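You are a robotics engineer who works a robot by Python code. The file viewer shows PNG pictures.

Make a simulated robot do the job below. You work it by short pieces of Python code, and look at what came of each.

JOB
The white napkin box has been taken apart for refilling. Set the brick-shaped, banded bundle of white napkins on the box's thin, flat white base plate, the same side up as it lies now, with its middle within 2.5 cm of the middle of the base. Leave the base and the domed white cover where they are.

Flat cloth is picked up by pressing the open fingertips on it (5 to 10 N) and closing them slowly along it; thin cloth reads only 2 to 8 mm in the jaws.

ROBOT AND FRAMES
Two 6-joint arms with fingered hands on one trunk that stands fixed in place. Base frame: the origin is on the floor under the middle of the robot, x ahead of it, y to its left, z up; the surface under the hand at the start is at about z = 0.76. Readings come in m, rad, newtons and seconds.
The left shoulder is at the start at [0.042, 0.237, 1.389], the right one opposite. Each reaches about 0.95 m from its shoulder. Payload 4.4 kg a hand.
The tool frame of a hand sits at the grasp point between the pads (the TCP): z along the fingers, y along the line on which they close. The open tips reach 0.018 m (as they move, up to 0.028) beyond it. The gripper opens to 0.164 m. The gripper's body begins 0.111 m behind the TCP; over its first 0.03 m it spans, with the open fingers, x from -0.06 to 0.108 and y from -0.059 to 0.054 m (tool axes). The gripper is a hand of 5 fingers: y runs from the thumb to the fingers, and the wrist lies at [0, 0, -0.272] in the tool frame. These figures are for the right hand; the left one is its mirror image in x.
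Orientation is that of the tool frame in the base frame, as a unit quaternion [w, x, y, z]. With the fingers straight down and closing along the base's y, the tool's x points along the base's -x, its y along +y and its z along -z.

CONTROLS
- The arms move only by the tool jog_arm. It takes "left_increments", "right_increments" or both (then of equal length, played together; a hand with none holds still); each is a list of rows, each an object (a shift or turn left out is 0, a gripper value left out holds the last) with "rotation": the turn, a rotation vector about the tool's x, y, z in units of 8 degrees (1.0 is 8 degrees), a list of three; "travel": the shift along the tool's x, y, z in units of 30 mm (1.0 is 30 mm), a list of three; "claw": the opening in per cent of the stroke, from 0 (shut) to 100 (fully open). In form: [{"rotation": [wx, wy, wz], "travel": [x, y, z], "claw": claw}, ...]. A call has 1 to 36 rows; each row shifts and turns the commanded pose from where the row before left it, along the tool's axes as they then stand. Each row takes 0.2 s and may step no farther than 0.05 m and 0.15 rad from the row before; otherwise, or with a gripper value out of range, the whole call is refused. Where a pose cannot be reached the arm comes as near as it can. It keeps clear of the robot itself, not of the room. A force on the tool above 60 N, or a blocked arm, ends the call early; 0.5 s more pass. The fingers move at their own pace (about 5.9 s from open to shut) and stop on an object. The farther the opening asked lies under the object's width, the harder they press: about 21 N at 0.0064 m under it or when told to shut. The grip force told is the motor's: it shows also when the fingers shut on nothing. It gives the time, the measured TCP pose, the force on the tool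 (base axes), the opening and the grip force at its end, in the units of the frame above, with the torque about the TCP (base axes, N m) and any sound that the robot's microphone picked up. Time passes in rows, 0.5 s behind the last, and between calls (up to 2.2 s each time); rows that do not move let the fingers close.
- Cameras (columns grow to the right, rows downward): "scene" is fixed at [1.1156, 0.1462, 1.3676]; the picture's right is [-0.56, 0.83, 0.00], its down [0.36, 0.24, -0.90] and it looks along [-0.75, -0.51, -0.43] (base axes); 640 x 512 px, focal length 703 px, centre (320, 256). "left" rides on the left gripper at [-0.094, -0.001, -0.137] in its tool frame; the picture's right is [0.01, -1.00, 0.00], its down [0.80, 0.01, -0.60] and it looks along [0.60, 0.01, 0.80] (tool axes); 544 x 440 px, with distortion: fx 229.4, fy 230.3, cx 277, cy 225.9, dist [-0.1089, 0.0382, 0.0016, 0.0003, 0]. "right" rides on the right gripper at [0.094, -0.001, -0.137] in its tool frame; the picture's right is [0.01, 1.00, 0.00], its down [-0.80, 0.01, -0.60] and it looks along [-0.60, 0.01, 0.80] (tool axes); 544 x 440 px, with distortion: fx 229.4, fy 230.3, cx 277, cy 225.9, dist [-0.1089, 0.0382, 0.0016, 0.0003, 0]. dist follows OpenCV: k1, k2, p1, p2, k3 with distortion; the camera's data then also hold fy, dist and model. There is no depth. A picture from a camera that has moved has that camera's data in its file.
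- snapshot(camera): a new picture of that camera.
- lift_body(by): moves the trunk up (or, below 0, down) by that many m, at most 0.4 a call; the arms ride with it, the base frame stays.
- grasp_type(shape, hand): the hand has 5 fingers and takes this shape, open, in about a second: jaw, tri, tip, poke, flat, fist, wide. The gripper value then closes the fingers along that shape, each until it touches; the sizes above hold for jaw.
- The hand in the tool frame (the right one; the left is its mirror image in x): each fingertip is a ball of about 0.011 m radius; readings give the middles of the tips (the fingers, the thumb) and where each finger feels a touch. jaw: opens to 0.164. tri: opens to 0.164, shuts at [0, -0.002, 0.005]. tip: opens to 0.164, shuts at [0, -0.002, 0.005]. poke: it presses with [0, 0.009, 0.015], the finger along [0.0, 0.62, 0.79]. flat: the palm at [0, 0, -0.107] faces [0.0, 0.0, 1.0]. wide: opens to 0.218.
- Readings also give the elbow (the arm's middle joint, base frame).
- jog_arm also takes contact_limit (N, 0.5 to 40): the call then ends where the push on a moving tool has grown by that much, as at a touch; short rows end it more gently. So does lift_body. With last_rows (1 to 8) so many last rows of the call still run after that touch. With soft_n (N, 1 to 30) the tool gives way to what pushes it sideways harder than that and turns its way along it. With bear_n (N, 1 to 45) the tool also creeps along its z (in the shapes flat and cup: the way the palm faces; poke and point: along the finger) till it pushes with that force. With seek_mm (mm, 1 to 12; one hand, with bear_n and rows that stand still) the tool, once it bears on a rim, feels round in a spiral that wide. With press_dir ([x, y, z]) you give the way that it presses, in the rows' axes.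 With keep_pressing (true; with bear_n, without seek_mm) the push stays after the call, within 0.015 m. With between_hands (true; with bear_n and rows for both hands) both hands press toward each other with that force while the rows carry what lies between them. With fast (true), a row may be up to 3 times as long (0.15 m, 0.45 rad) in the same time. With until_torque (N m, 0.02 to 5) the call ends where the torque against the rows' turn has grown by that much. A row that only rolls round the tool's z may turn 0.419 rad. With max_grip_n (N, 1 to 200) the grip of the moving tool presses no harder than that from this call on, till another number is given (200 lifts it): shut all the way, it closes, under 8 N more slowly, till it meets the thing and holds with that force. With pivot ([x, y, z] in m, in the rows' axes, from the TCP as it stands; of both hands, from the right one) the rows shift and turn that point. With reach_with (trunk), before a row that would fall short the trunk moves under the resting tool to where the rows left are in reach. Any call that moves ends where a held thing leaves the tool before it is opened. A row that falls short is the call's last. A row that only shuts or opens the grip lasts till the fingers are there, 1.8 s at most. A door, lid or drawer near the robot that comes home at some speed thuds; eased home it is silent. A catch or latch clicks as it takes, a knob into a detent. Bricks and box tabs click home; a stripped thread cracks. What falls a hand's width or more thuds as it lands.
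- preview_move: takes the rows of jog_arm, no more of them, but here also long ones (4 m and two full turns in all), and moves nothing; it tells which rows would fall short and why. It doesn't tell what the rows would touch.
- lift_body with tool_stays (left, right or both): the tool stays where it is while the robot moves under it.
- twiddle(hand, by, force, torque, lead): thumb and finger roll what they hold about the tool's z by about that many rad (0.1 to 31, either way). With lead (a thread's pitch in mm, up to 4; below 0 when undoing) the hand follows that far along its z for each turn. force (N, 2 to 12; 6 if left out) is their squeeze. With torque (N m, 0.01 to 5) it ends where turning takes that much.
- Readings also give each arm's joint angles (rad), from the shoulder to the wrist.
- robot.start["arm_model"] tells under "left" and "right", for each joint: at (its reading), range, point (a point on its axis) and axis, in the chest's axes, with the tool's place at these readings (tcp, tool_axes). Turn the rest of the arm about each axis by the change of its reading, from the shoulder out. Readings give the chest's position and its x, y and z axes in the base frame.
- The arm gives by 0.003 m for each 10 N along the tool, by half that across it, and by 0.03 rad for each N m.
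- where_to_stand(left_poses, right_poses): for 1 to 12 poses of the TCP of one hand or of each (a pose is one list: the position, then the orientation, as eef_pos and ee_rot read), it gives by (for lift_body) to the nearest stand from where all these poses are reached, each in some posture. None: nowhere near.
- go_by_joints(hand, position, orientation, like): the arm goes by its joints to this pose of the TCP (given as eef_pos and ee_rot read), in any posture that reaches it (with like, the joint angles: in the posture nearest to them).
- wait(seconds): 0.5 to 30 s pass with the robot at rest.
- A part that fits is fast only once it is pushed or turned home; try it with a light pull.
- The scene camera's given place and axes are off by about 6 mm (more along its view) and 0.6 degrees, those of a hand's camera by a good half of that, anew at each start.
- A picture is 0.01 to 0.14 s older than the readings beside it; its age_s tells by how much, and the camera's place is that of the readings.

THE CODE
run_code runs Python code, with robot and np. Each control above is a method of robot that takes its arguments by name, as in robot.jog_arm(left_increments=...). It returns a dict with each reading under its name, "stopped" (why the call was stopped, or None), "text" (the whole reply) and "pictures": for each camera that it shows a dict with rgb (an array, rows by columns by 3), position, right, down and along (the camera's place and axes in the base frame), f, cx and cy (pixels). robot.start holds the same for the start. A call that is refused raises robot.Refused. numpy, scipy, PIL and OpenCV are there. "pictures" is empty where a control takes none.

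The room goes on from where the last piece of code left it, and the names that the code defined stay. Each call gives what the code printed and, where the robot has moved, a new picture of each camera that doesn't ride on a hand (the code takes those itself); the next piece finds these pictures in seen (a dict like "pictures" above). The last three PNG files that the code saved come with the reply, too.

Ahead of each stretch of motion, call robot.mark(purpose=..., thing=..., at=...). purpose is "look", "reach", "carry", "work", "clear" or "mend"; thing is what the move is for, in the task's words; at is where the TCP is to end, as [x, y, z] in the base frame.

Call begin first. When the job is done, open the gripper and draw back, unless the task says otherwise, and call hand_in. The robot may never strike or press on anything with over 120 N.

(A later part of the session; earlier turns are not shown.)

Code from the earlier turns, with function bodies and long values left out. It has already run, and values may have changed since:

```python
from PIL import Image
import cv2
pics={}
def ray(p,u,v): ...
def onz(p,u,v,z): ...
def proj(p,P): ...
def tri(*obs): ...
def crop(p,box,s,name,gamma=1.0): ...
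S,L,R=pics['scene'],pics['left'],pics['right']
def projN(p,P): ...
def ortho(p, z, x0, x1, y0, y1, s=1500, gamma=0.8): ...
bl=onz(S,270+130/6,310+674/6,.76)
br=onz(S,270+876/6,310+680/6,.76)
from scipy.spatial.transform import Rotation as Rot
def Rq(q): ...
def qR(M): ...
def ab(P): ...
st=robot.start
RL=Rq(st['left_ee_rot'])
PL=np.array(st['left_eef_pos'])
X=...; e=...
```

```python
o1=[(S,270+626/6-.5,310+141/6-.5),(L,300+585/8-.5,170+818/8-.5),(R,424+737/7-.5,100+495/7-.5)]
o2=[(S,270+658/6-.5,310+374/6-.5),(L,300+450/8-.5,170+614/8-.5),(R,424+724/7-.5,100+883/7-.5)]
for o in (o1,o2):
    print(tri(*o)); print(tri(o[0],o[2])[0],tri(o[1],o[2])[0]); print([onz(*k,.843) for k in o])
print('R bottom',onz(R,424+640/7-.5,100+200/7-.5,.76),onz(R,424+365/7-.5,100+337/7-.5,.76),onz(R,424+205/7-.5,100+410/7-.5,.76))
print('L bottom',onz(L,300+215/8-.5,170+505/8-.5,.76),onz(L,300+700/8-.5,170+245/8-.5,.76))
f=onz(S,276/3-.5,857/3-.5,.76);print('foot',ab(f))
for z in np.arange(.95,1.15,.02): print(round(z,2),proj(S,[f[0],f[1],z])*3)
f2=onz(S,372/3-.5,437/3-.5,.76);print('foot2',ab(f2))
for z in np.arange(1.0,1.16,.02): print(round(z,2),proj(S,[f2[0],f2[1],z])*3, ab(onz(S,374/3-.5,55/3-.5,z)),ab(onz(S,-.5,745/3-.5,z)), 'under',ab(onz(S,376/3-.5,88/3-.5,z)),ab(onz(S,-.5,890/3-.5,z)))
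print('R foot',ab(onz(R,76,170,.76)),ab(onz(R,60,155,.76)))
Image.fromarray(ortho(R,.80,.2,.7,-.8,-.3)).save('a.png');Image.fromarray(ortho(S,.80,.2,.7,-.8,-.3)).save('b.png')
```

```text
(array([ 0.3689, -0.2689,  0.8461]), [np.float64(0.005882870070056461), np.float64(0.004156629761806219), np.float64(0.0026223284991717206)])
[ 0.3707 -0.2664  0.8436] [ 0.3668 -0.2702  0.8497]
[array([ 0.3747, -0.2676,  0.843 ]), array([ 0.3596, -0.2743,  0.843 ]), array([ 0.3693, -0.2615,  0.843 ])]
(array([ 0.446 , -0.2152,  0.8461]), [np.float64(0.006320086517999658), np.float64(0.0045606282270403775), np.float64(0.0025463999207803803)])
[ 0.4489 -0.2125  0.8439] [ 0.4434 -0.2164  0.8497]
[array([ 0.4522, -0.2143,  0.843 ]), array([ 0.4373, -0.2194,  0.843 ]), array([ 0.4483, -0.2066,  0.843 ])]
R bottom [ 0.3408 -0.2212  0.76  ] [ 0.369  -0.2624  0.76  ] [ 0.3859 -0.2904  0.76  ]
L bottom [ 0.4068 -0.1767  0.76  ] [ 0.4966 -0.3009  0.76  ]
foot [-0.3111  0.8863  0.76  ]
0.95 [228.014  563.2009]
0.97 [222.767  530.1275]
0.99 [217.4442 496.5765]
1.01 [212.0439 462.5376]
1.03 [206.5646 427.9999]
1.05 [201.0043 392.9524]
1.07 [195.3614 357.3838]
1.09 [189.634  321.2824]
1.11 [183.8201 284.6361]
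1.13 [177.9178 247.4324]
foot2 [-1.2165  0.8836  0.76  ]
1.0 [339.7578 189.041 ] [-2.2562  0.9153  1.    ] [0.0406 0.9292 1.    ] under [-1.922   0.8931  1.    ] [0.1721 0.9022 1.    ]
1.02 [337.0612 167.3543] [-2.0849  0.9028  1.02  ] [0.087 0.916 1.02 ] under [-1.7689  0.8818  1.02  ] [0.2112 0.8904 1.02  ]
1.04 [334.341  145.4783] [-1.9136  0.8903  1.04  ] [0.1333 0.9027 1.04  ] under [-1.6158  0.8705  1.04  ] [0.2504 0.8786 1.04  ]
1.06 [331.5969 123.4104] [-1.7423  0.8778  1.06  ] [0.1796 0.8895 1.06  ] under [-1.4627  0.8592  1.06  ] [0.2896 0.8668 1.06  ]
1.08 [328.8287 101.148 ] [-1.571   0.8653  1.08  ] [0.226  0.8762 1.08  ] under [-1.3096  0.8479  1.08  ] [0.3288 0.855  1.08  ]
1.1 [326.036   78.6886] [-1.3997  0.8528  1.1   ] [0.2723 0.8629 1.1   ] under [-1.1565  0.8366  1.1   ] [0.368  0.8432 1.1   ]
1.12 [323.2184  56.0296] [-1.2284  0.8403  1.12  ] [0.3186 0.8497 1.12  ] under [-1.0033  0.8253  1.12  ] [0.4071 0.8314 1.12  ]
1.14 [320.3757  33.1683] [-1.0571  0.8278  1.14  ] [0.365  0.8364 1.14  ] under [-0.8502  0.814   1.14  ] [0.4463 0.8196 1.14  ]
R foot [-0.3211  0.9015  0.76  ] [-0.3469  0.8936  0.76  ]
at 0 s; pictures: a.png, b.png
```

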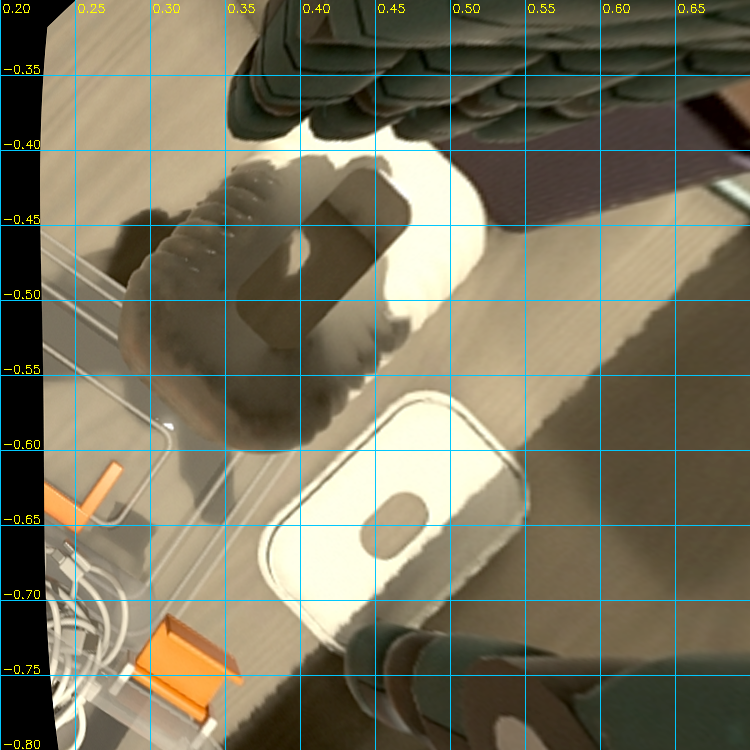

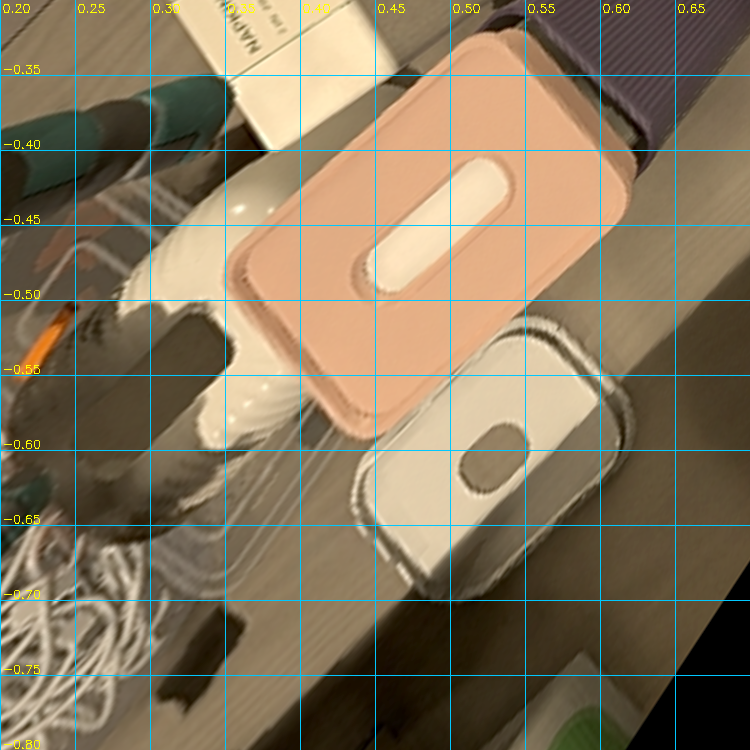

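```python
from scipy.optimize import least_squares
AM=st['arm_model']['right']
CP=np.array(st['chest position']);CA=np.array(st['chest axes']).T
def fk(q,AM=AM):
    Rm=np.eye(3);t=np.zeros(3);pts=[]
    for i in range(7):
        ax=np.array(AM['axis'][i]);p=np.array(AM['point'][i])
        pts.append(CP+CA@(Rm@p+t))
        if np.linalg.norm(ax)<.5: continue
        Ri=Rot.from_rotvec(ax/np.linalg.norm(ax)*(q[i]-AM['at'][i])).as_matrix()
        t=Rm@(p-Ri@p)+t;Rm=Rm@Ri
    return CP+CA@(Rm@np.array(AM['tcp'])+t),CA@Rm@np.array(AM['tool_axes']).T,pts
def ik(P,M,q0):
    def f(q):
        p,m,_=fk(q);return np.r_[p-P,.3*Rot.from_matrix(m@M.T).as_rotvec(),q[2]]
    s=least_squares(f,q0);return s.x,np.linalg.norm(s.fun)
def tool(yaw,lean):
    # yaw: heading of tool y (deg); lean>0: wrist leans toward the fingers' side
    a=np.radians(yaw);y=np.array([np.cos(a),np.sin(a),0]);z=np.array([0,0,-1.]);x=np.cross(y,z)
    return np.c_[x,y,z]@Rot.from_rotvec([np.radians(lean),0,0]).as_matrix()
q0=np.array(st['right_joint angles']);print(fk(q0)[0]); print(-tool(90,15)[:,2])
P0=np.array(st['right_eef_pos']);B=np.array([.425,-.2675,.815]);T=np.array([.488,-.662,.818])
for yp,yt,ln in [(34,132,15),(34,-48,-15),(214,132,15),(214,312,-15)]:
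    q=q0.copy();print(yp,yt,ln)
    way=[(P0,90,0),(B+[0,0,.12],yp,ln),(B,yp,ln),(B+[0,0,.12],yp,ln),(T+[0,0,.12],yt,ln),(T,yt,ln)]
    for w0,w1 in zip(way,way[1:]):
        for s in np.linspace(0,1,8)[1:]:
            q,e=ik(w0[0]*(1-s)+w1[0]*s,tool(w0[1]*(1-s)+w1[1]*s,w0[2]*(1-s)+w1[2]*s),q)
        print('  ',q,round(e,4),'elbow',fk(q)[2][3],'wrist ab',ab(fk(q)[2][5]))
```

```text
[ 0.3664 -0.5494  0.945 ]
[0.     0.2588 0.9659]
34 132 15
   [ 0.3928  0.1047 -0.      1.734  -3.1594  2.335   2.5992] 0.0 elbow [ 0.1894 -0.2671  1.0581] wrist ab [0.1805 0.5031 1.1978]
   [ 0.3039  0.0564  0.      1.4819 -3.2119  1.9957  2.5917] 0.0 elbow [ 0.1584 -0.2542  1.0436] wrist ab [0.1805 0.5031 1.0778]
   [ 0.3928  0.1047  0.      1.734  -3.1594  2.335   2.5992] 0.0 elbow [ 0.1894 -0.2671  1.0581] wrist ab [0.1805 0.5031 1.1978]
   [ 0.2472  0.9892  0.      1.2909 -2.3445  1.443   0.6817] 0.0 elbow [ 0.1223 -0.5326  1.1935] wrist ab [-0.1194  0.7428  1.2007]
   [ 0.2853  0.7984  0.      1.0012 -2.4974  1.2107  0.5533] 0.0 elbow [ 0.1432 -0.4887  1.1463] wrist ab [-0.1194  0.7428  1.0807]
34 -48 -15
   [ 0.0855  0.3508  0.      2.1048 -2.624   1.8987  2.8265] 0.0 elbow [ 0.0826 -0.3623  1.0438] wrist ab [0.0422 0.4763 1.1978]
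   [-0.0203  0.2161 -0.      1.8493 -2.7853  1.5942  2.6216] 0.0 elbow [ 0.0431 -0.3179  1.0262] wrist ab [0.0422 0.4763 1.0778]
   [ 0.0855  0.3508 -0.      2.1048 -2.624   1.8987  2.8265] 0.0 elbow [ 0.0826 -0.3623  1.0438] wrist ab [0.0422 0.4763 1.1978]
   [ 0.2475  0.9892 -0.      1.2903 -2.3445  1.4429  3.8229] 0.0 elbow [ 0.1224 -0.5325  1.1935] wrist ab [-0.1195  0.7429  1.2008]
   [ 0.2857  0.7985 -0.      1.0005 -2.4973  1.2105  3.6945] 0.0 elbow [ 0.1434 -0.4887  1.1463] wrist ab [-0.1195  0.7429  1.0808]
214 132 15
   [ 0.0851  0.351   0.      2.1051 -2.6238  1.8986 -0.315 ] 0.0 elbow [ 0.0825 -0.3624  1.0438] wrist ab [0.0421 0.4762 1.1977]
   [-0.0206  0.2162  0.      1.8496 -2.7852  1.594  -0.52  ] 0.0 elbow [ 0.043  -0.318   1.0262] wrist ab [0.0421 0.4762 1.0777]
   [ 0.0851  0.351   0.      2.1051 -2.6238  1.8986 -0.315 ] 0.0 elbow [ 0.0825 -0.3624  1.0438] wrist ab [0.0421 0.4762 1.1977]
   [ 0.2472  0.9892  0.      1.2909 -2.3445  1.443   0.6817] 0.0 elbow [ 0.1223 -0.5326  1.1935] wrist ab [-0.1194  0.7428  1.2007]
   [ 0.2853  0.7984 -0.      1.0012 -2.4974  1.2107  0.5533] 0.0 elbow [ 0.1432 -0.4887  1.1463] wrist ab [-0.1194  0.7428  1.0807]
214 312 -15
   [ 0.3925  0.1048 -0.      1.7345 -3.1594  2.3353 -0.5424] 0.0 elbow [ 0.1893 -0.2672  1.0581] wrist ab [0.1803 0.5031 1.1978]
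   [ 0.3036  0.0564  0.      1.4825 -3.212   1.9959 -0.55  ] 0.0 elbow [ 0.1583 -0.2542  1.0435] wrist ab [0.1803 0.5031 1.0778]
   [ 0.3925  0.1048  0.      1.7345 -3.1594  2.3353 -0.5424] 0.0 elbow [ 0.1893 -0.2672  1.0581] wrist ab [0.1803 0.5031 1.1978]
   [ 0.2475  0.9892 -0.      1.2903 -2.3445  1.4429 -2.4603] 0.0 elbow [ 0.1224 -0.5325  1.1935] wrist ab [-0.1195  0.7429  1.2008]
   [ 0.2857  0.7985 -0.      1.0005 -2.4973  1.2105 -2.5887] 0.0 elbow [ 0.1434 -0.4887  1.1463] wrist ab [-0.1195  0.7429  1.0808]
at 0 s; pictures: none, as the robot has not moved
```

```python
from scipy.interpolate import PchipInterpolator
def rows_from(P,M,poses):
    rows=[]
    for p,m,c in poses:
        r={'travel':(M.T@(p-P)/.03).tolist(),'rotation':(Rot.from_matrix(M.T@m).as_rotvec()/np.radians(8)).tolist()}
        if c is not None:r['claw']=float(c)
        rows.append(r);P,M=p,m
    return rows
def path(keys,n):
    # keys: (t, x,y,z, yaw, lean, claw)
    k=np.array(keys,float);f=PchipInterpolator(k[:,0],k[:,1:])
    s=np.linspace(0,1,n+1)[1:];s=.6*s+.4*(.5-.5*np.cos(np.pi*s))
    return [(v[:3],tool(v[3],v[4]),v[5] if len(v)>5 else None) for v in f(s)]
def stat(rows): print(len(rows),'max step',max(np.linalg.norm(r['travel']) for r in rows)*.03,max(np.linalg.norm(r['rotation']) for r in rows)*np.radians(8))
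def xy(a,b): return np.array([(a+b)/2**.5,(a-b)/2**.5])
OBS={'cover':(np.r_[.3795,-.492,.81],46,[.105,.07,.053]),'purple':(np.r_[.589,-.357,.825],44,[.098,.065,.067]),
 'shelf':(np.r_[xy(-.3,.84+.2),1.105],45,[1,.2,.017]),'bundle':(np.r_[.425,-.2675,.8025],-56,[.083,.047,.0425]),
 'tub':(np.r_[xy(-.45,.65),.83],45,[.14,.18,.08])}
def boxd(X,o):
    c,yaw,h=o;m=Rot.from_euler('z',yaw,degrees=True).as_matrix();q=np.abs((X-c)@m)-h
    return np.linalg.norm(np.maximum(q,0),axis=1)+np.minimum(q.max(1),0)
def handpts(w):
    p=[]
    for x in(-.043,-.014,.014,.043): p+=[[x,w/2+.011,.014,.012],[x,.035+w*.235,-.052,.016],[x,.04,-.11,.02],[x,-.035,-.125,.024],[x,-.035,-.15,.024]]
    p+=[[0,-w/2-.014,.012,.012],[0,-.05-w*.2,-.044,.018],[.094,0,-.137,.025],[0,0,-.2,.035],[0,0,-.235,.045],[0,0,-.272,.052]]
    return np.array(p)
def clear(poses,w=None,extra=None,skip=()):
    out={}
    for i,(p,m,c) in enumerate(poses):
        h=handpts(w if w else c/100*.164)
        if extra is not None:h=np.r_[h,extra]
        X=p+h[:,:3]@m.T
        for k,o in OBS.items():
            if k in skip: continue
            d=(boxd(X,o)-h[:,3]);j=d.argmin()
            if k not in out or d[j]<out[k][0]:out[k]=(round(float(d[j]),3),i,int(j))
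    print(out)
LEAN=11
M0=Rq(st['right_ee_rot'])
ps=path([(0,*P0,90,0,100),(.4,.375,-.40,.945,146,5,95),(.8,.420,-.277,.925,202,10,86),(1,.425,-.2675,.895,214,LEAN,84)],20)
rows=rows_from(P0,M0,ps);stat(rows);clear(ps)
ps2=path([(0,.425,-.2675,.895,214,LEAN,84),(1,.425,-.2675,.825,214,LEAN,84)],5);clear(ps2)
print(robot.preview_move(right_increments=rows_from(P0,M0,ps+ps2))['text'])
```

```text
20 max step 0.02505499617096665 0.1712992994539652
{'cover': (0.016, 19, 15), 'purple': (0.038, 10, 20), 'shelf': (0.116, 0, 4), 'bundle': (0.024, 19, 0), 'tub': (0.119, 0, 20)}
{'cover': (0.011, 4, 16), 'purple': (0.047, 4, 22), 'shelf': (0.247, 0, 22), 'bundle': (0.017, 4, 5), 'tub': (0.323, 4, 16)}
every row is in reach
right fingertips at the last pose, as now bent (base frame): [[0.373, -0.352, 0.802], [0.356, -0.328, 0.802], [0.341, -0.305, 0.802], [0.325, -0.281, 0.802], [0.502, -0.213, 0.841]]
at 0 s; pictures: scene
```

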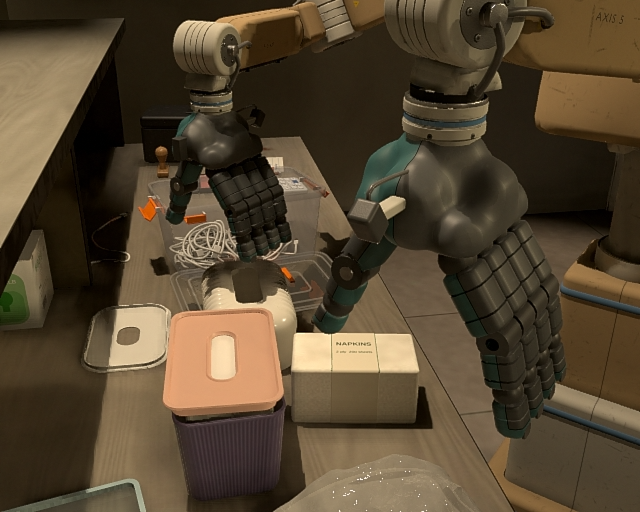

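```python
def show(r):
    print('stopped',r['stopped'])
    for k in r:
        if k.startswith('right_') or k in('time_s','chest position'):print(k,r[k])
ps=path([(0,*P0,90,0,100),(.4,.375,-.40,.945,143,5,95),(.8,.420,-.277,.925,200,10,86),(1,.425,-.2675,.895,214,LEAN,84)],23)
rows=rows_from(P0,M0,ps);stat(rows);clear(ps)
robot.mark(purpose='reach',thing='bundle of napkins',at=[.425,-.2675,.825])
r=robot.jog_arm(right_increments=rows);print(r['text'])
R1=robot.snapshot(camera='right')['pictures']['right'];crop(R1,(0,0,544,440),2,'a.png')
Image.fromarray(ortho(R1,.845,.28,.58,-.42,-.12,s=3000,gamma=1.3)).save('b.png')
```

```text
23 max step 0.021689278175334007 0.14866920514350318
{'cover': (0.016, 22, 15), 'purple': (0.037, 11, 20), 'shelf': (0.115, 0, 4), 'bundle': (0.024, 22, 0), 'tub': (0.116, 0, 20)}
time_s: 5.7
left_eef_pos: [0.6557, -0.0602, 1.0485]
left_ee_rot: [-0.002, -0.001, 1.0, 0.002]
left_wrist_force: [-0.2, 0.2, 0.4]
left_moment: [0.04, -0.02, 0.02]
left_grip_width: 0.1636
left_grasp_force: 0.0
left_shape: jaw
left_fingertips: [[-0.0426, 0.0932, 0.0059], [-0.0144, 0.093, 0.0061], [0.0139, 0.0926, 0.0059], [0.0429, 0.0936, 0.0062], [0.0005, -0.0961, 0.0034]]
left_joint angles: [1.386, -0.171, 0.0, 0.433, 0.183, -1.696, 2.07]
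left_elbow: [0.3562, 0.0911, 1.3133]
right_eef_pos: [0.4243, -0.2678, 0.8971]
right_ee_rot: [-0.084, 0.879, -0.468, 0.043]
right_wrist_force: [-0.5, -0.1, -0.1]
right_moment: [0.0, -0.01, 0.0]
right_grip_width: 0.1391
right_grasp_force: 0.1
right_shape: jaw
right_fingertips: [[0.0424, 0.0802, 0.0069], [0.0143, 0.0796, 0.007], [-0.0141, 0.08, 0.0076], [-0.0426, 0.0805, 0.0066], [-0.0005, -0.083, 0.0033]]
right_joint angles: [0.073, 0.25, 0.0, 2.037, -2.768, 1.911, -0.407]
right_elbow: [0.0763, -0.3291, 1.0361]
right joints allow a turn about the tool's z of: [3.316, -2.443]
trunk travel left (down, up): [-0.625, 0.117]
chest position: [0.0097, -0.0029, 1.3715]
chest axes: [[1.0, 0.0, -0.0091], [0.0, 1.0, 0.0024], [0.0091, -0.0024, 1.0]]
at 6 s; pictures: scene, a.png, b.png
```

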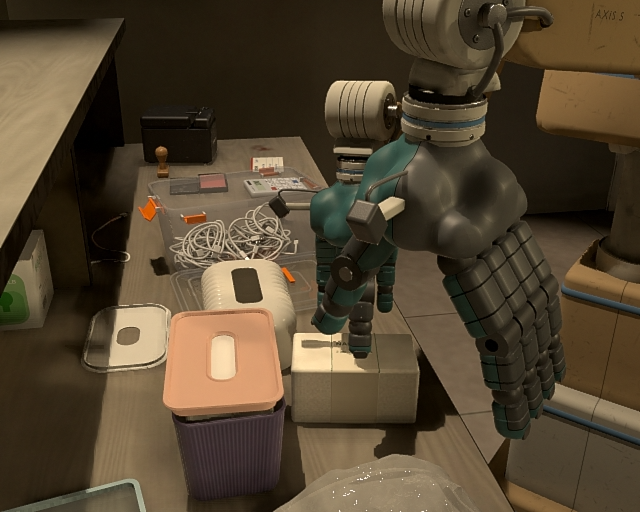

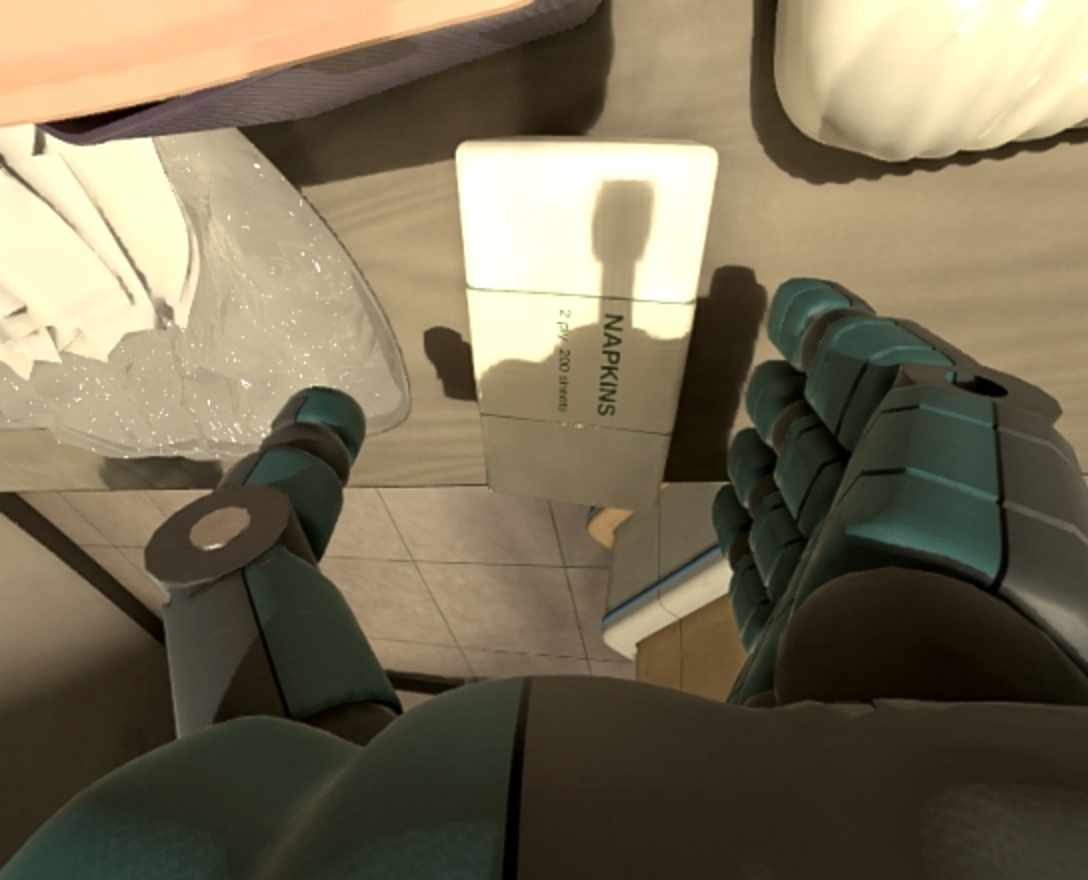

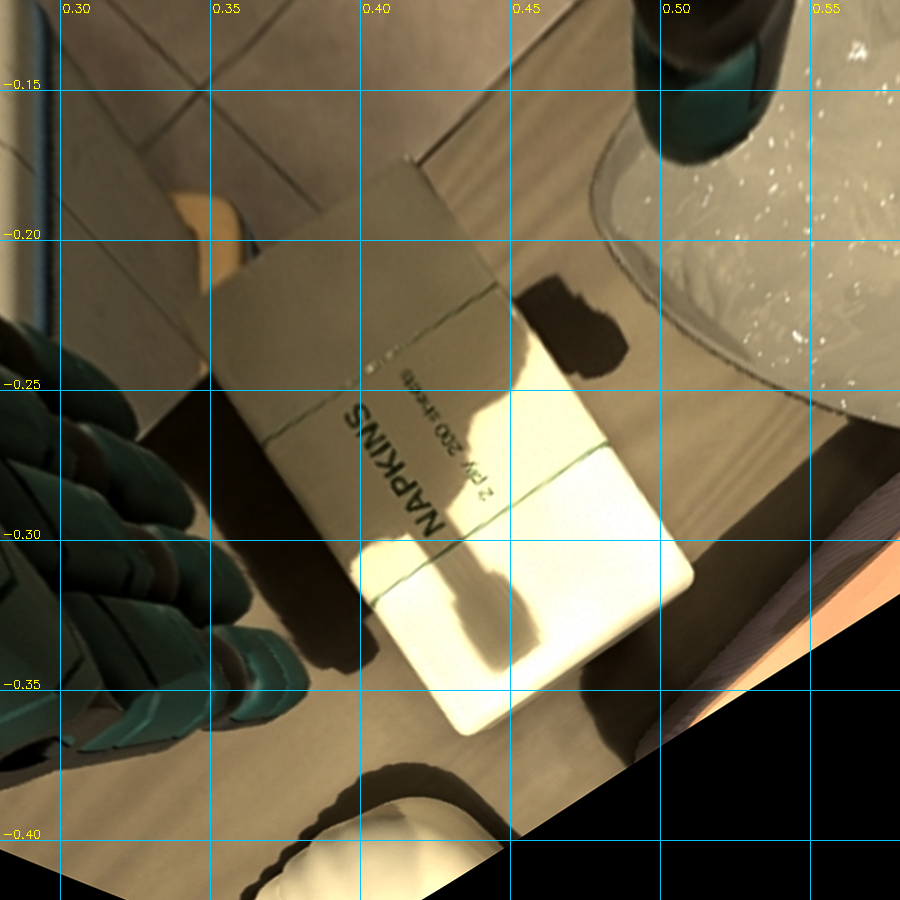

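```python
def cur(r): return np.array(r['right_eef_pos']),Rq(r['right_ee_rot'])
P,M=cur(r)
G=np.array([.425,-.2677,.816])
ps=path([(0,*P,214,LEAN,84),(1,*G,214,LEAN,74)],6)
rows=rows_from(P,M,ps);stat(rows)
r=robot.jog_arm(right_increments=rows+[{'claw':60},{'claw':45},{},{}],max_grip_n=14);print(r['text'])
R2=robot.snapshot(camera='right')['pictures']['right'];crop(R2,(0,0,544,440),2,'a.png')
L2=robot.snapshot(camera='left')['pictures']['left'];crop(L2,(280,150,544,400),4,'b.png',.7)
```

```text
6 max step 0.016220616511094885 0.004375976168986488
time_s: 9.6
left_eef_pos: [0.6557, -0.0601, 1.0485]
left_ee_rot: [-0.002, -0.001, 1.0, 0.002]
left_wrist_force: [0.1, 0.6, -0.9]
left_mean force: [-0.16, -0.35, -0.06]
left_moment: [-0.02, -0.02, -0.02]
left_grip_width: 0.1636
left_grasp_force: 0.2
left_shape: jaw
left_fingertips: [[-0.0426, 0.0932, 0.0059], [-0.0144, 0.093, 0.0061], [0.0139, 0.0926, 0.0059], [0.0429, 0.0936, 0.0062], [0.0005, -0.0961, 0.0034]]
left_joint angles: [1.386, -0.171, 0.0, 0.431, 0.183, -1.696, 2.07]
left_elbow: [0.3562, 0.0932, 1.318]
right_eef_pos: [0.4245, -0.2662, 0.8147]
right_ee_rot: [-0.084, 0.879, -0.468, 0.047]
right_wrist_force: [0.5, 0.3, -0.6]
right_mean force: [0.0, -0.23, 0.15]
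right_moment: [-0.05, 0.03, 0.02]
right_grip_width: 0.0916
right_grasp_force: 14.1
right_shape: jaw
right_fingertips: [[0.0429, 0.0581, 0.0065], [0.0138, 0.0581, 0.0069], [-0.0138, 0.0574, 0.0069], [-0.0435, 0.0576, 0.0061], [0.0003, -0.0592, 0.0036]]
right_touch: [[0.0428, 0.0481, 0.0079], [0.0141, 0.048, 0.0081], [-0.0136, 0.0492, 0.0078], [-0.0427, 0.0494, 0.0081], [0.0003, -0.0479, -0.0001]]
right_joint angles: [0.003, 0.173, 0.0, 1.861, -2.868, 1.682, -0.524]
right_elbow: [0.0546, -0.3035, 1.0227]
right joints allow a turn about the tool's z of: [3.491, -2.443]
trunk travel left (down, up): [-0.625, 0.117]
chest position: [0.0096, -0.0027, 1.3715]
chest axes: [[1.0, 0.0, -0.0091], [0.0, 1.0, 0.0023], [0.0091, -0.0023, 1.0]]
at 10 s; pictures: scene, a.png, b.png
```

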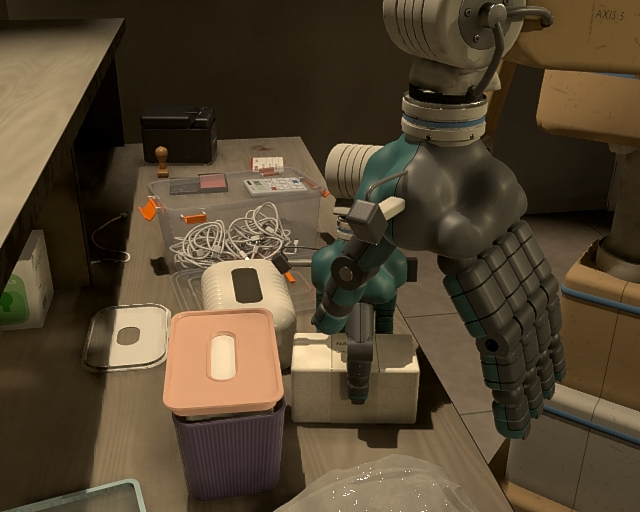

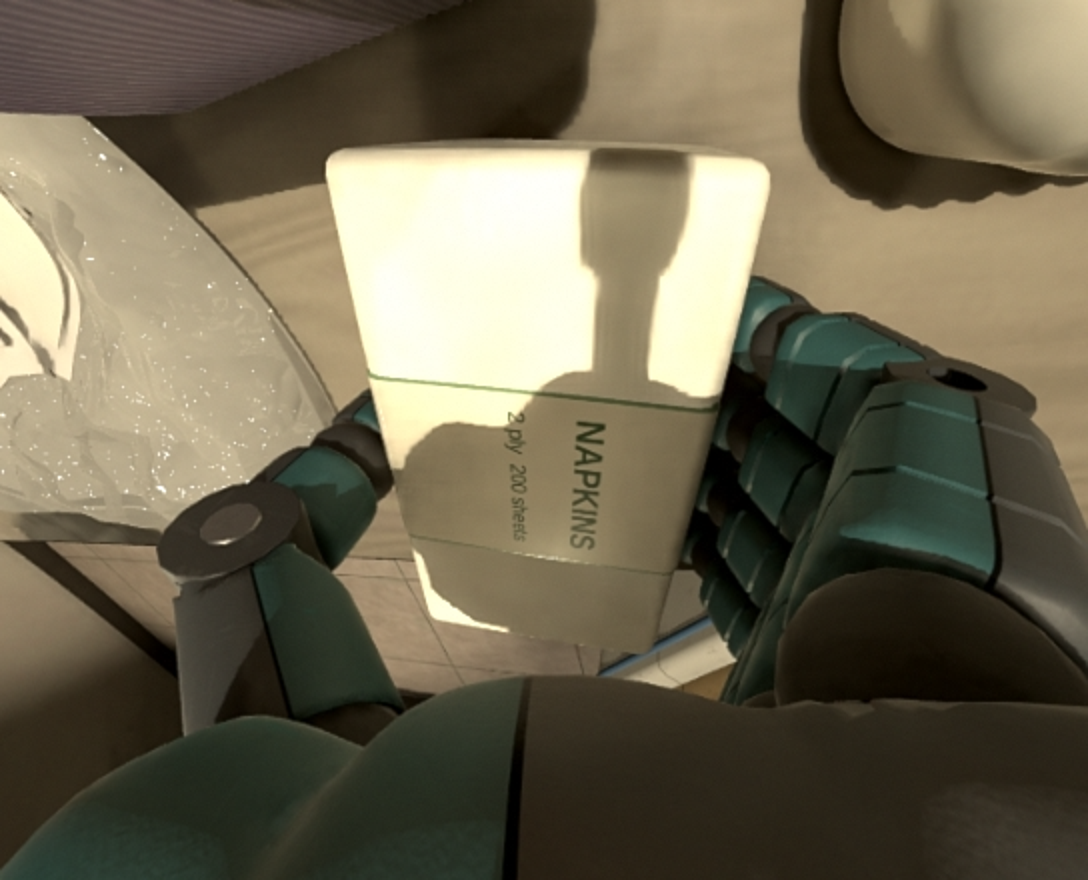

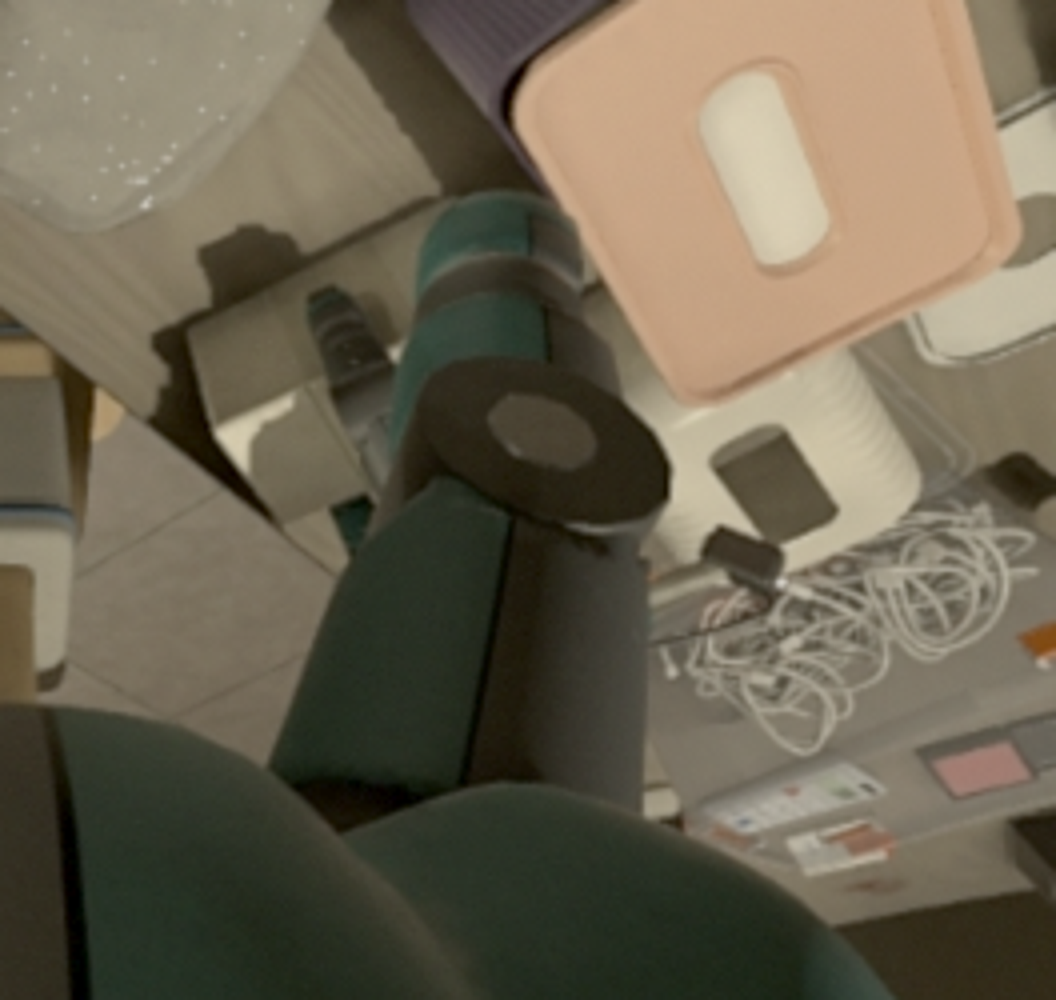

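```python
def handpts(w):
    p=[]
    for x in(-.043,-.014,.014,.043): p+=[[x,w/2+.011,.007,.012],[x,.073,-.056,.016],[x,.04,-.11,.02],[x,-.035,-.125,.024],[x,-.035,-.15,.024]]
    p+=[[0,-w/2-.014,.003,.012],[0,-.082,-.044,.018],[.094,0,-.137,.025],[0,0,-.2,.035],[0,0,-.235,.045],[0,0,-.272,.052]]
    return np.array(p)
Pg,Mg=cur(r)
mb=Rot.from_euler('z',-56,degrees=True).as_matrix()
bp=np.array([[x,y,z] for x in np.linspace(-.083,.083,7) for y in(-.047,0,.047) for z in(-.0425,.0425)])@mb.T+np.array([.425,-.2675,.8025])
ex=np.c_[(bp-Pg)@Mg,np.zeros(len(bp))]
print(ab(Pg))
keys=[(0,*Pg,214,LEAN),(.17,*xy(.105,.487),.885,214,LEAN),(.33,*xy(.065,.505),.94,206,LEAN),(.65,*xy(-.07,.625),.955,163,LEAN),(.87,*xy(-.118,.735),.945,136,LEAN),(1,*xy(-.123,.778),.905,132,LEAN)]
ps=path(keys,26);rows=rows_from(Pg,Mg,ps);stat(rows);clear(ps,.093,ex,skip=['bundle']);clear(ps[6:],.093,ex,skip=['bundle'])
q=np.array(r['right_joint angles'])
for p,m,c in ps[::2]:
    q,e=ik(p,m,q);print(ab(p),q)
ps2=path([(0,*xy(-.123,.778),.905,132,LEAN),(.6,*xy(-.123,.808),.85,132,LEAN),(1,*xy(-.123,.811),.817,132,LEAN)],8);clear(ps2,.093,ex,skip=['bundle'])
print(robot.preview_move(right_increments=rows_from(Pg,Mg,ps+ps2))['text'])
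```

```text
[0.1119 0.4884 0.8147]
26 max step 0.030194152176967956 0.12817213561012467
{'cover': (0.006, 6, 62), 'purple': (-0.002, 9, 66), 'shelf': (0.037, 25, 4), 'tub': (0.1, 24, 66)}
{'cover': (0.006, 0, 62), 'purple': (-0.002, 3, 66), 'shelf': (0.037, 19, 4), 'tub': (0.1, 18, 66)}
[0.1117 0.4883 0.8256] [ 0.0263  0.1933  0.      1.8509 -2.8418  1.701  -0.509 ]
[0.11   0.4878 0.8503] [ 0.0379  0.2155  0.      1.9133 -2.816   1.7689 -0.4784]
[0.1062 0.4871 0.8777] [ 0.0525  0.2488 -0.      1.9809 -2.7758  1.8417 -0.4371]
[0.0949 0.4896 0.9095] [ 0.0657  0.3206  0.      2.0588 -2.6955  1.9112 -0.3448]
[0.0694 0.502  0.938 ] [ 0.0602  0.4678  0.      2.1265 -2.5524  1.9241 -0.1574]
[0.0388 0.5258 0.9461] [ 0.0273  0.631  -0.      2.1306 -2.4293  1.8438  0.0393]
[-0.0032  0.5622  0.9516] [-0.0252  0.8361  0.      2.0978 -2.3026  1.7062  0.291 ]
[-0.0469  0.6026  0.9545] [-0.0764  1.0133 -0.      2.0266 -2.2059  1.5688  0.5189]
[-0.0822  0.6401  0.9547] [-0.0965  1.1121  0.      1.9302 -2.1527  1.4864  0.6754]
[-0.104   0.6861  0.9518] [-0.0344  1.1104  0.      1.7768 -2.1632  1.489   0.7745]
[-0.1159  0.7264  0.9467] [ 0.0537  1.073   0.      1.6179 -2.2038  1.508   0.8032]
[-0.1216  0.7525  0.9356] [ 0.1174  1.032  -0.      1.4929 -2.2476  1.5024  0.7729]
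[-0.1233  0.7711  0.915 ] [ 0.1705  0.9775  0.      1.3746 -2.3042  1.476   0.7253]
{'cover': (0.023, 7, 16), 'purple': (0.104, 0, 26), 'shelf': (0.029, 7, 25), 'tub': (0.078, 7, 22)}
every row is in reach
right fingertips at the last pose, as now bent (base frame): [[0.417, -0.648, 0.8], [0.439, -0.629, 0.8], [0.46, -0.61, 0.8], [0.481, -0.59, 0.8], [0.526, -0.704, 0.826]]
at 10 s; pictures: scene
```

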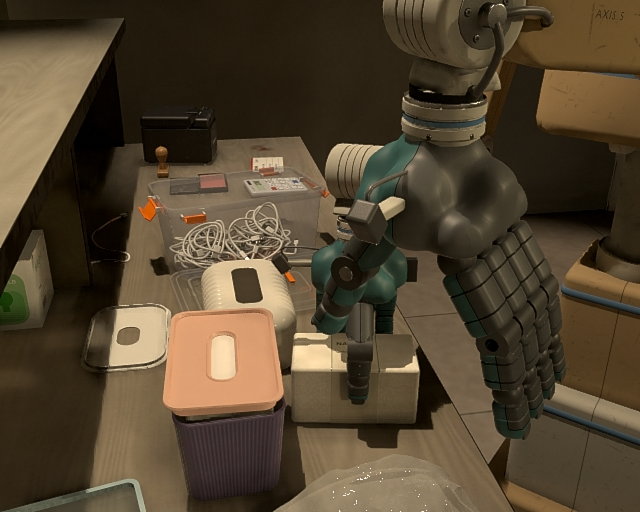

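```python
keys=[(0,*Pg,214,LEAN),(.17,*xy(.108,.483),.89,214,LEAN),(.28,*xy(.088,.482),.94,212,LEAN),(.42,*xy(.02,.51),.967,198,LEAN),(.68,*xy(-.085,.62),.965,160,LEAN),(.87,*xy(-.119,.735),.95,136,LEAN),(1,*xy(-.123,.780),.905,132,LEAN)]
ps=path(keys,27);rows=rows_from(Pg,Mg,ps);stat(rows);clear(ps,.093,ex,skip=['bundle']);clear(ps[5:],.093,ex,skip=['bundle']);clear(ps[9:],.093,ex,skip=['bundle'])
q=np.array(r['right_joint angles'])
for p,m,c in ps[:14]:
    q,e=ik(p,m,q);print(ab(p),q)
print(robot.preview_move(right_increments=rows_from(Pg,Mg,ps+ps2))['text'])
```

```text
27 max step 0.02852596610433724 0.1231363275460571
{'cover': (0.014, 0, 16), 'purple': (0.022, 9, 66), 'shelf': (0.036, 26, 4), 'tub': (0.1, 25, 66)}
{'cover': (0.015, 1, 62), 'purple': (0.022, 4, 66), 'shelf': (0.036, 21, 4), 'tub': (0.1, 20, 66)}
{'cover': (0.027, 14, 56), 'purple': (0.022, 0, 66), 'shelf': (0.036, 17, 4), 'tub': (0.1, 16, 66)}
[0.1121 0.488  0.825 ] [ 0.0262  0.1914 -0.      1.8495 -2.8438  1.6996 -0.51  ]
[0.1119 0.4874 0.8365] [ 0.0315  0.1988  0.      1.879  -2.835   1.7322 -0.497 ]
[0.1113 0.4866 0.8493] [ 0.0377  0.2081 -0.      1.9116 -2.8236  1.768  -0.4814]
[0.1104 0.4855 0.8632] [ 0.045   0.2195  0.      1.947  -2.8092  1.8069 -0.463 ]
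[0.1091 0.4841 0.8784] [ 0.0539  0.2334 -0.      1.9846 -2.791   1.8486 -0.4412]
[0.1074 0.4826 0.8947] [ 0.0647  0.2509 -0.      2.0243 -2.7677  1.893  -0.4143]
[0.1021 0.4817 0.914 ] [ 0.0748  0.2848 -0.      2.0729 -2.7257  1.9406 -0.3677]
[0.0933 0.4817 0.9326] [ 0.0805  0.3352 -0.      2.1222 -2.6661  1.9782 -0.3029]
[0.0815 0.483  0.9455] [ 0.0743  0.396  -0.      2.1625 -2.6007  1.9905 -0.2287]
[0.0601 0.4885 0.9567] [ 0.0478  0.5041 -0.      2.205  -2.5006  1.9655 -0.1002]
[0.0352 0.4991 0.9649] [ 0.0092  0.6429 -0.      2.2316 -2.3908  1.8979  0.0515]
[0.0155 0.5145 0.967 ] [-0.0232  0.7585 -0.      2.2237 -2.3169  1.8161  0.171 ]
[-0.0022  0.5324  0.9669] [-0.0512  0.8563 -0.      2.1991 -2.2648  1.7361  0.2791]
[-0.0208  0.5516  0.9667] [-0.0797  0.9487  0.      2.1677 -2.2199  1.6574  0.39  ]
every row is in reach
right fingertips at the last pose, as now bent (base frame): [[0.417, -0.648, 0.8], [0.439, -0.628, 0.8], [0.46, -0.61, 0.8], [0.481, -0.59, 0.8], [0.526, -0.704, 0.826]]
at 10 s; pictures: scene
```

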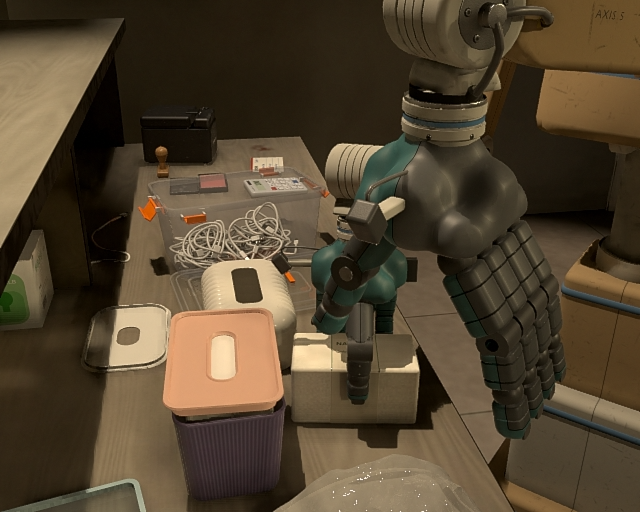

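```python
robot.mark(purpose='carry',thing='bundle of napkins',at=[.488,-.661,.817])
carry=ps
r=robot.jog_arm(right_increments=rows_from(Pg,Mg,carry[:6]));show(r)
R3=robot.snapshot(camera='right')['pictures']['right'];crop(R3,(0,0,544,440),2,'a.png')
```

```text
stopped None
time_s 11.3
right_eef_pos [0.4165, -0.2676, 0.8963]
right_ee_rot [-0.085, 0.878, -0.468, 0.047]
right_wrist_force [-1.0, 0.5, -2.4]
right_moment [0.01, 0.02, 0.0]
right_grip_width 0.0916
right_grasp_force 14.2
right_shape jaw
right_fingertips [[0.0429, 0.0581, 0.0065], [0.0138, 0.0581, 0.0069], [-0.0138, 0.0574, 0.0069], [-0.0435, 0.0576, 0.0061], [0.0003, -0.0592, 0.0036]]
right_touch [[0.0431, 0.0482, 0.008], [0.0135, 0.0479, 0.0079], [-0.014, 0.0486, 0.0079], [-0.043, 0.0498, 0.0081], [0.0001, -0.0471, 0.0003]]
right_joint angles [0.047, 0.246, 0.0, 2.063, -2.775, 1.904, -0.412]
right_elbow [0.0687, -0.3275, 1.0327]
chest position [0.0096, -0.0031, 1.3714]
at 11 s; pictures: scene, a.png
```

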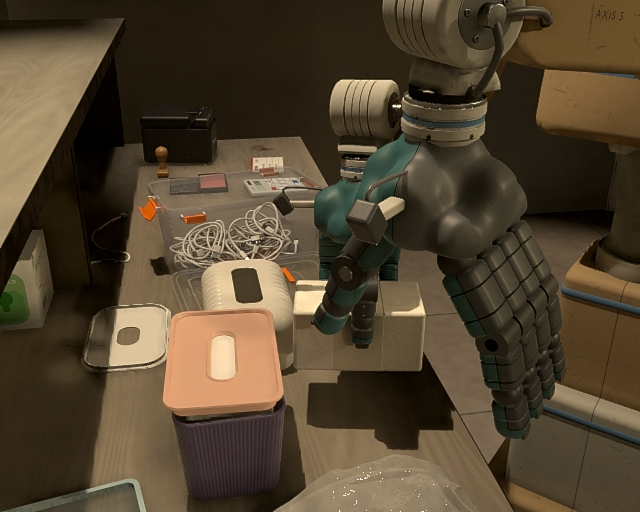

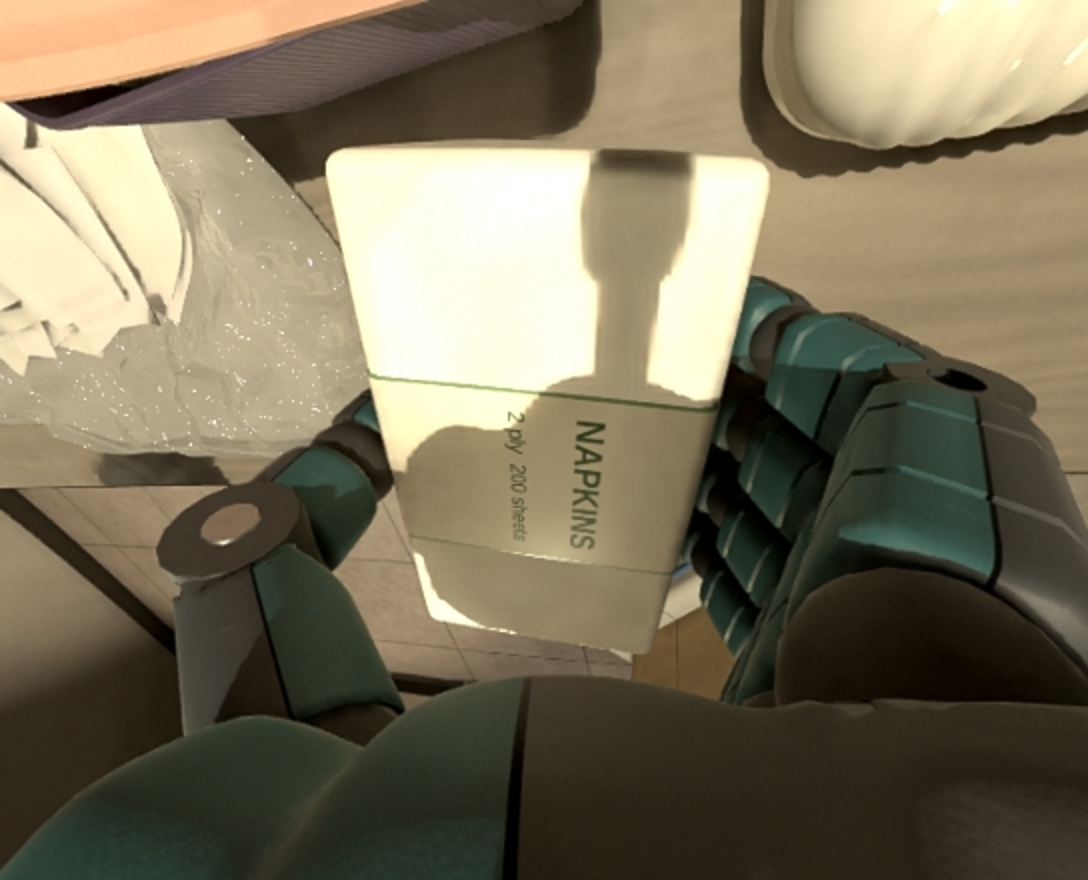

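```python
P,M=cur(r)
r=robot.jog_arm(right_increments=rows_from(P,M,carry[6:]));show(r)
R4=robot.snapshot(camera='right')['pictures']['right'];crop(R4,(0,0,544,440),2,'a.png')
Image.fromarray(ortho(R4,.763,.33,.63,-.81,-.51,s=3000,gamma=1.2)).save('b.png')
S4=robot.snapshot(camera='scene')['pictures']['scene'];crop(S4,(0,40,320,400),3,'c.png',.6)
```

```text
stopped None
time_s 16.0
right_eef_pos [0.4662, -0.6351, 0.9026]
right_ee_rot [0.034, -0.359, 0.928, -0.087]
right_wrist_force [0.2, -0.4, -1.3]
right_moment [0.01, 0.0, 0.0]
right_grip_width 0.0915
right_grasp_force 14.1
right_shape jaw
right_fingertips [[0.0429, 0.0581, 0.0065], [0.0138, 0.0581, 0.0069], [-0.0138, 0.0574, 0.0069], [-0.0435, 0.0576, 0.0061], [0.0003, -0.0592, 0.0036]]
right_touch [[0.0435, 0.0483, 0.0075], [0.0141, 0.0479, 0.0074], [-0.0146, 0.0492, 0.0076], [-0.0427, 0.0488, 0.0079], [-0.0001, -0.0478, 0.0004]]
right_joint angles [0.175, 0.963, 0.0, 1.365, -2.318, 1.47, 0.719]
right_elbow [0.1051, -0.5308, 1.1813]
chest position [0.0102, -0.007, 1.3723]
at 16 s; pictures: scene, a.png, b.png, c.png
```

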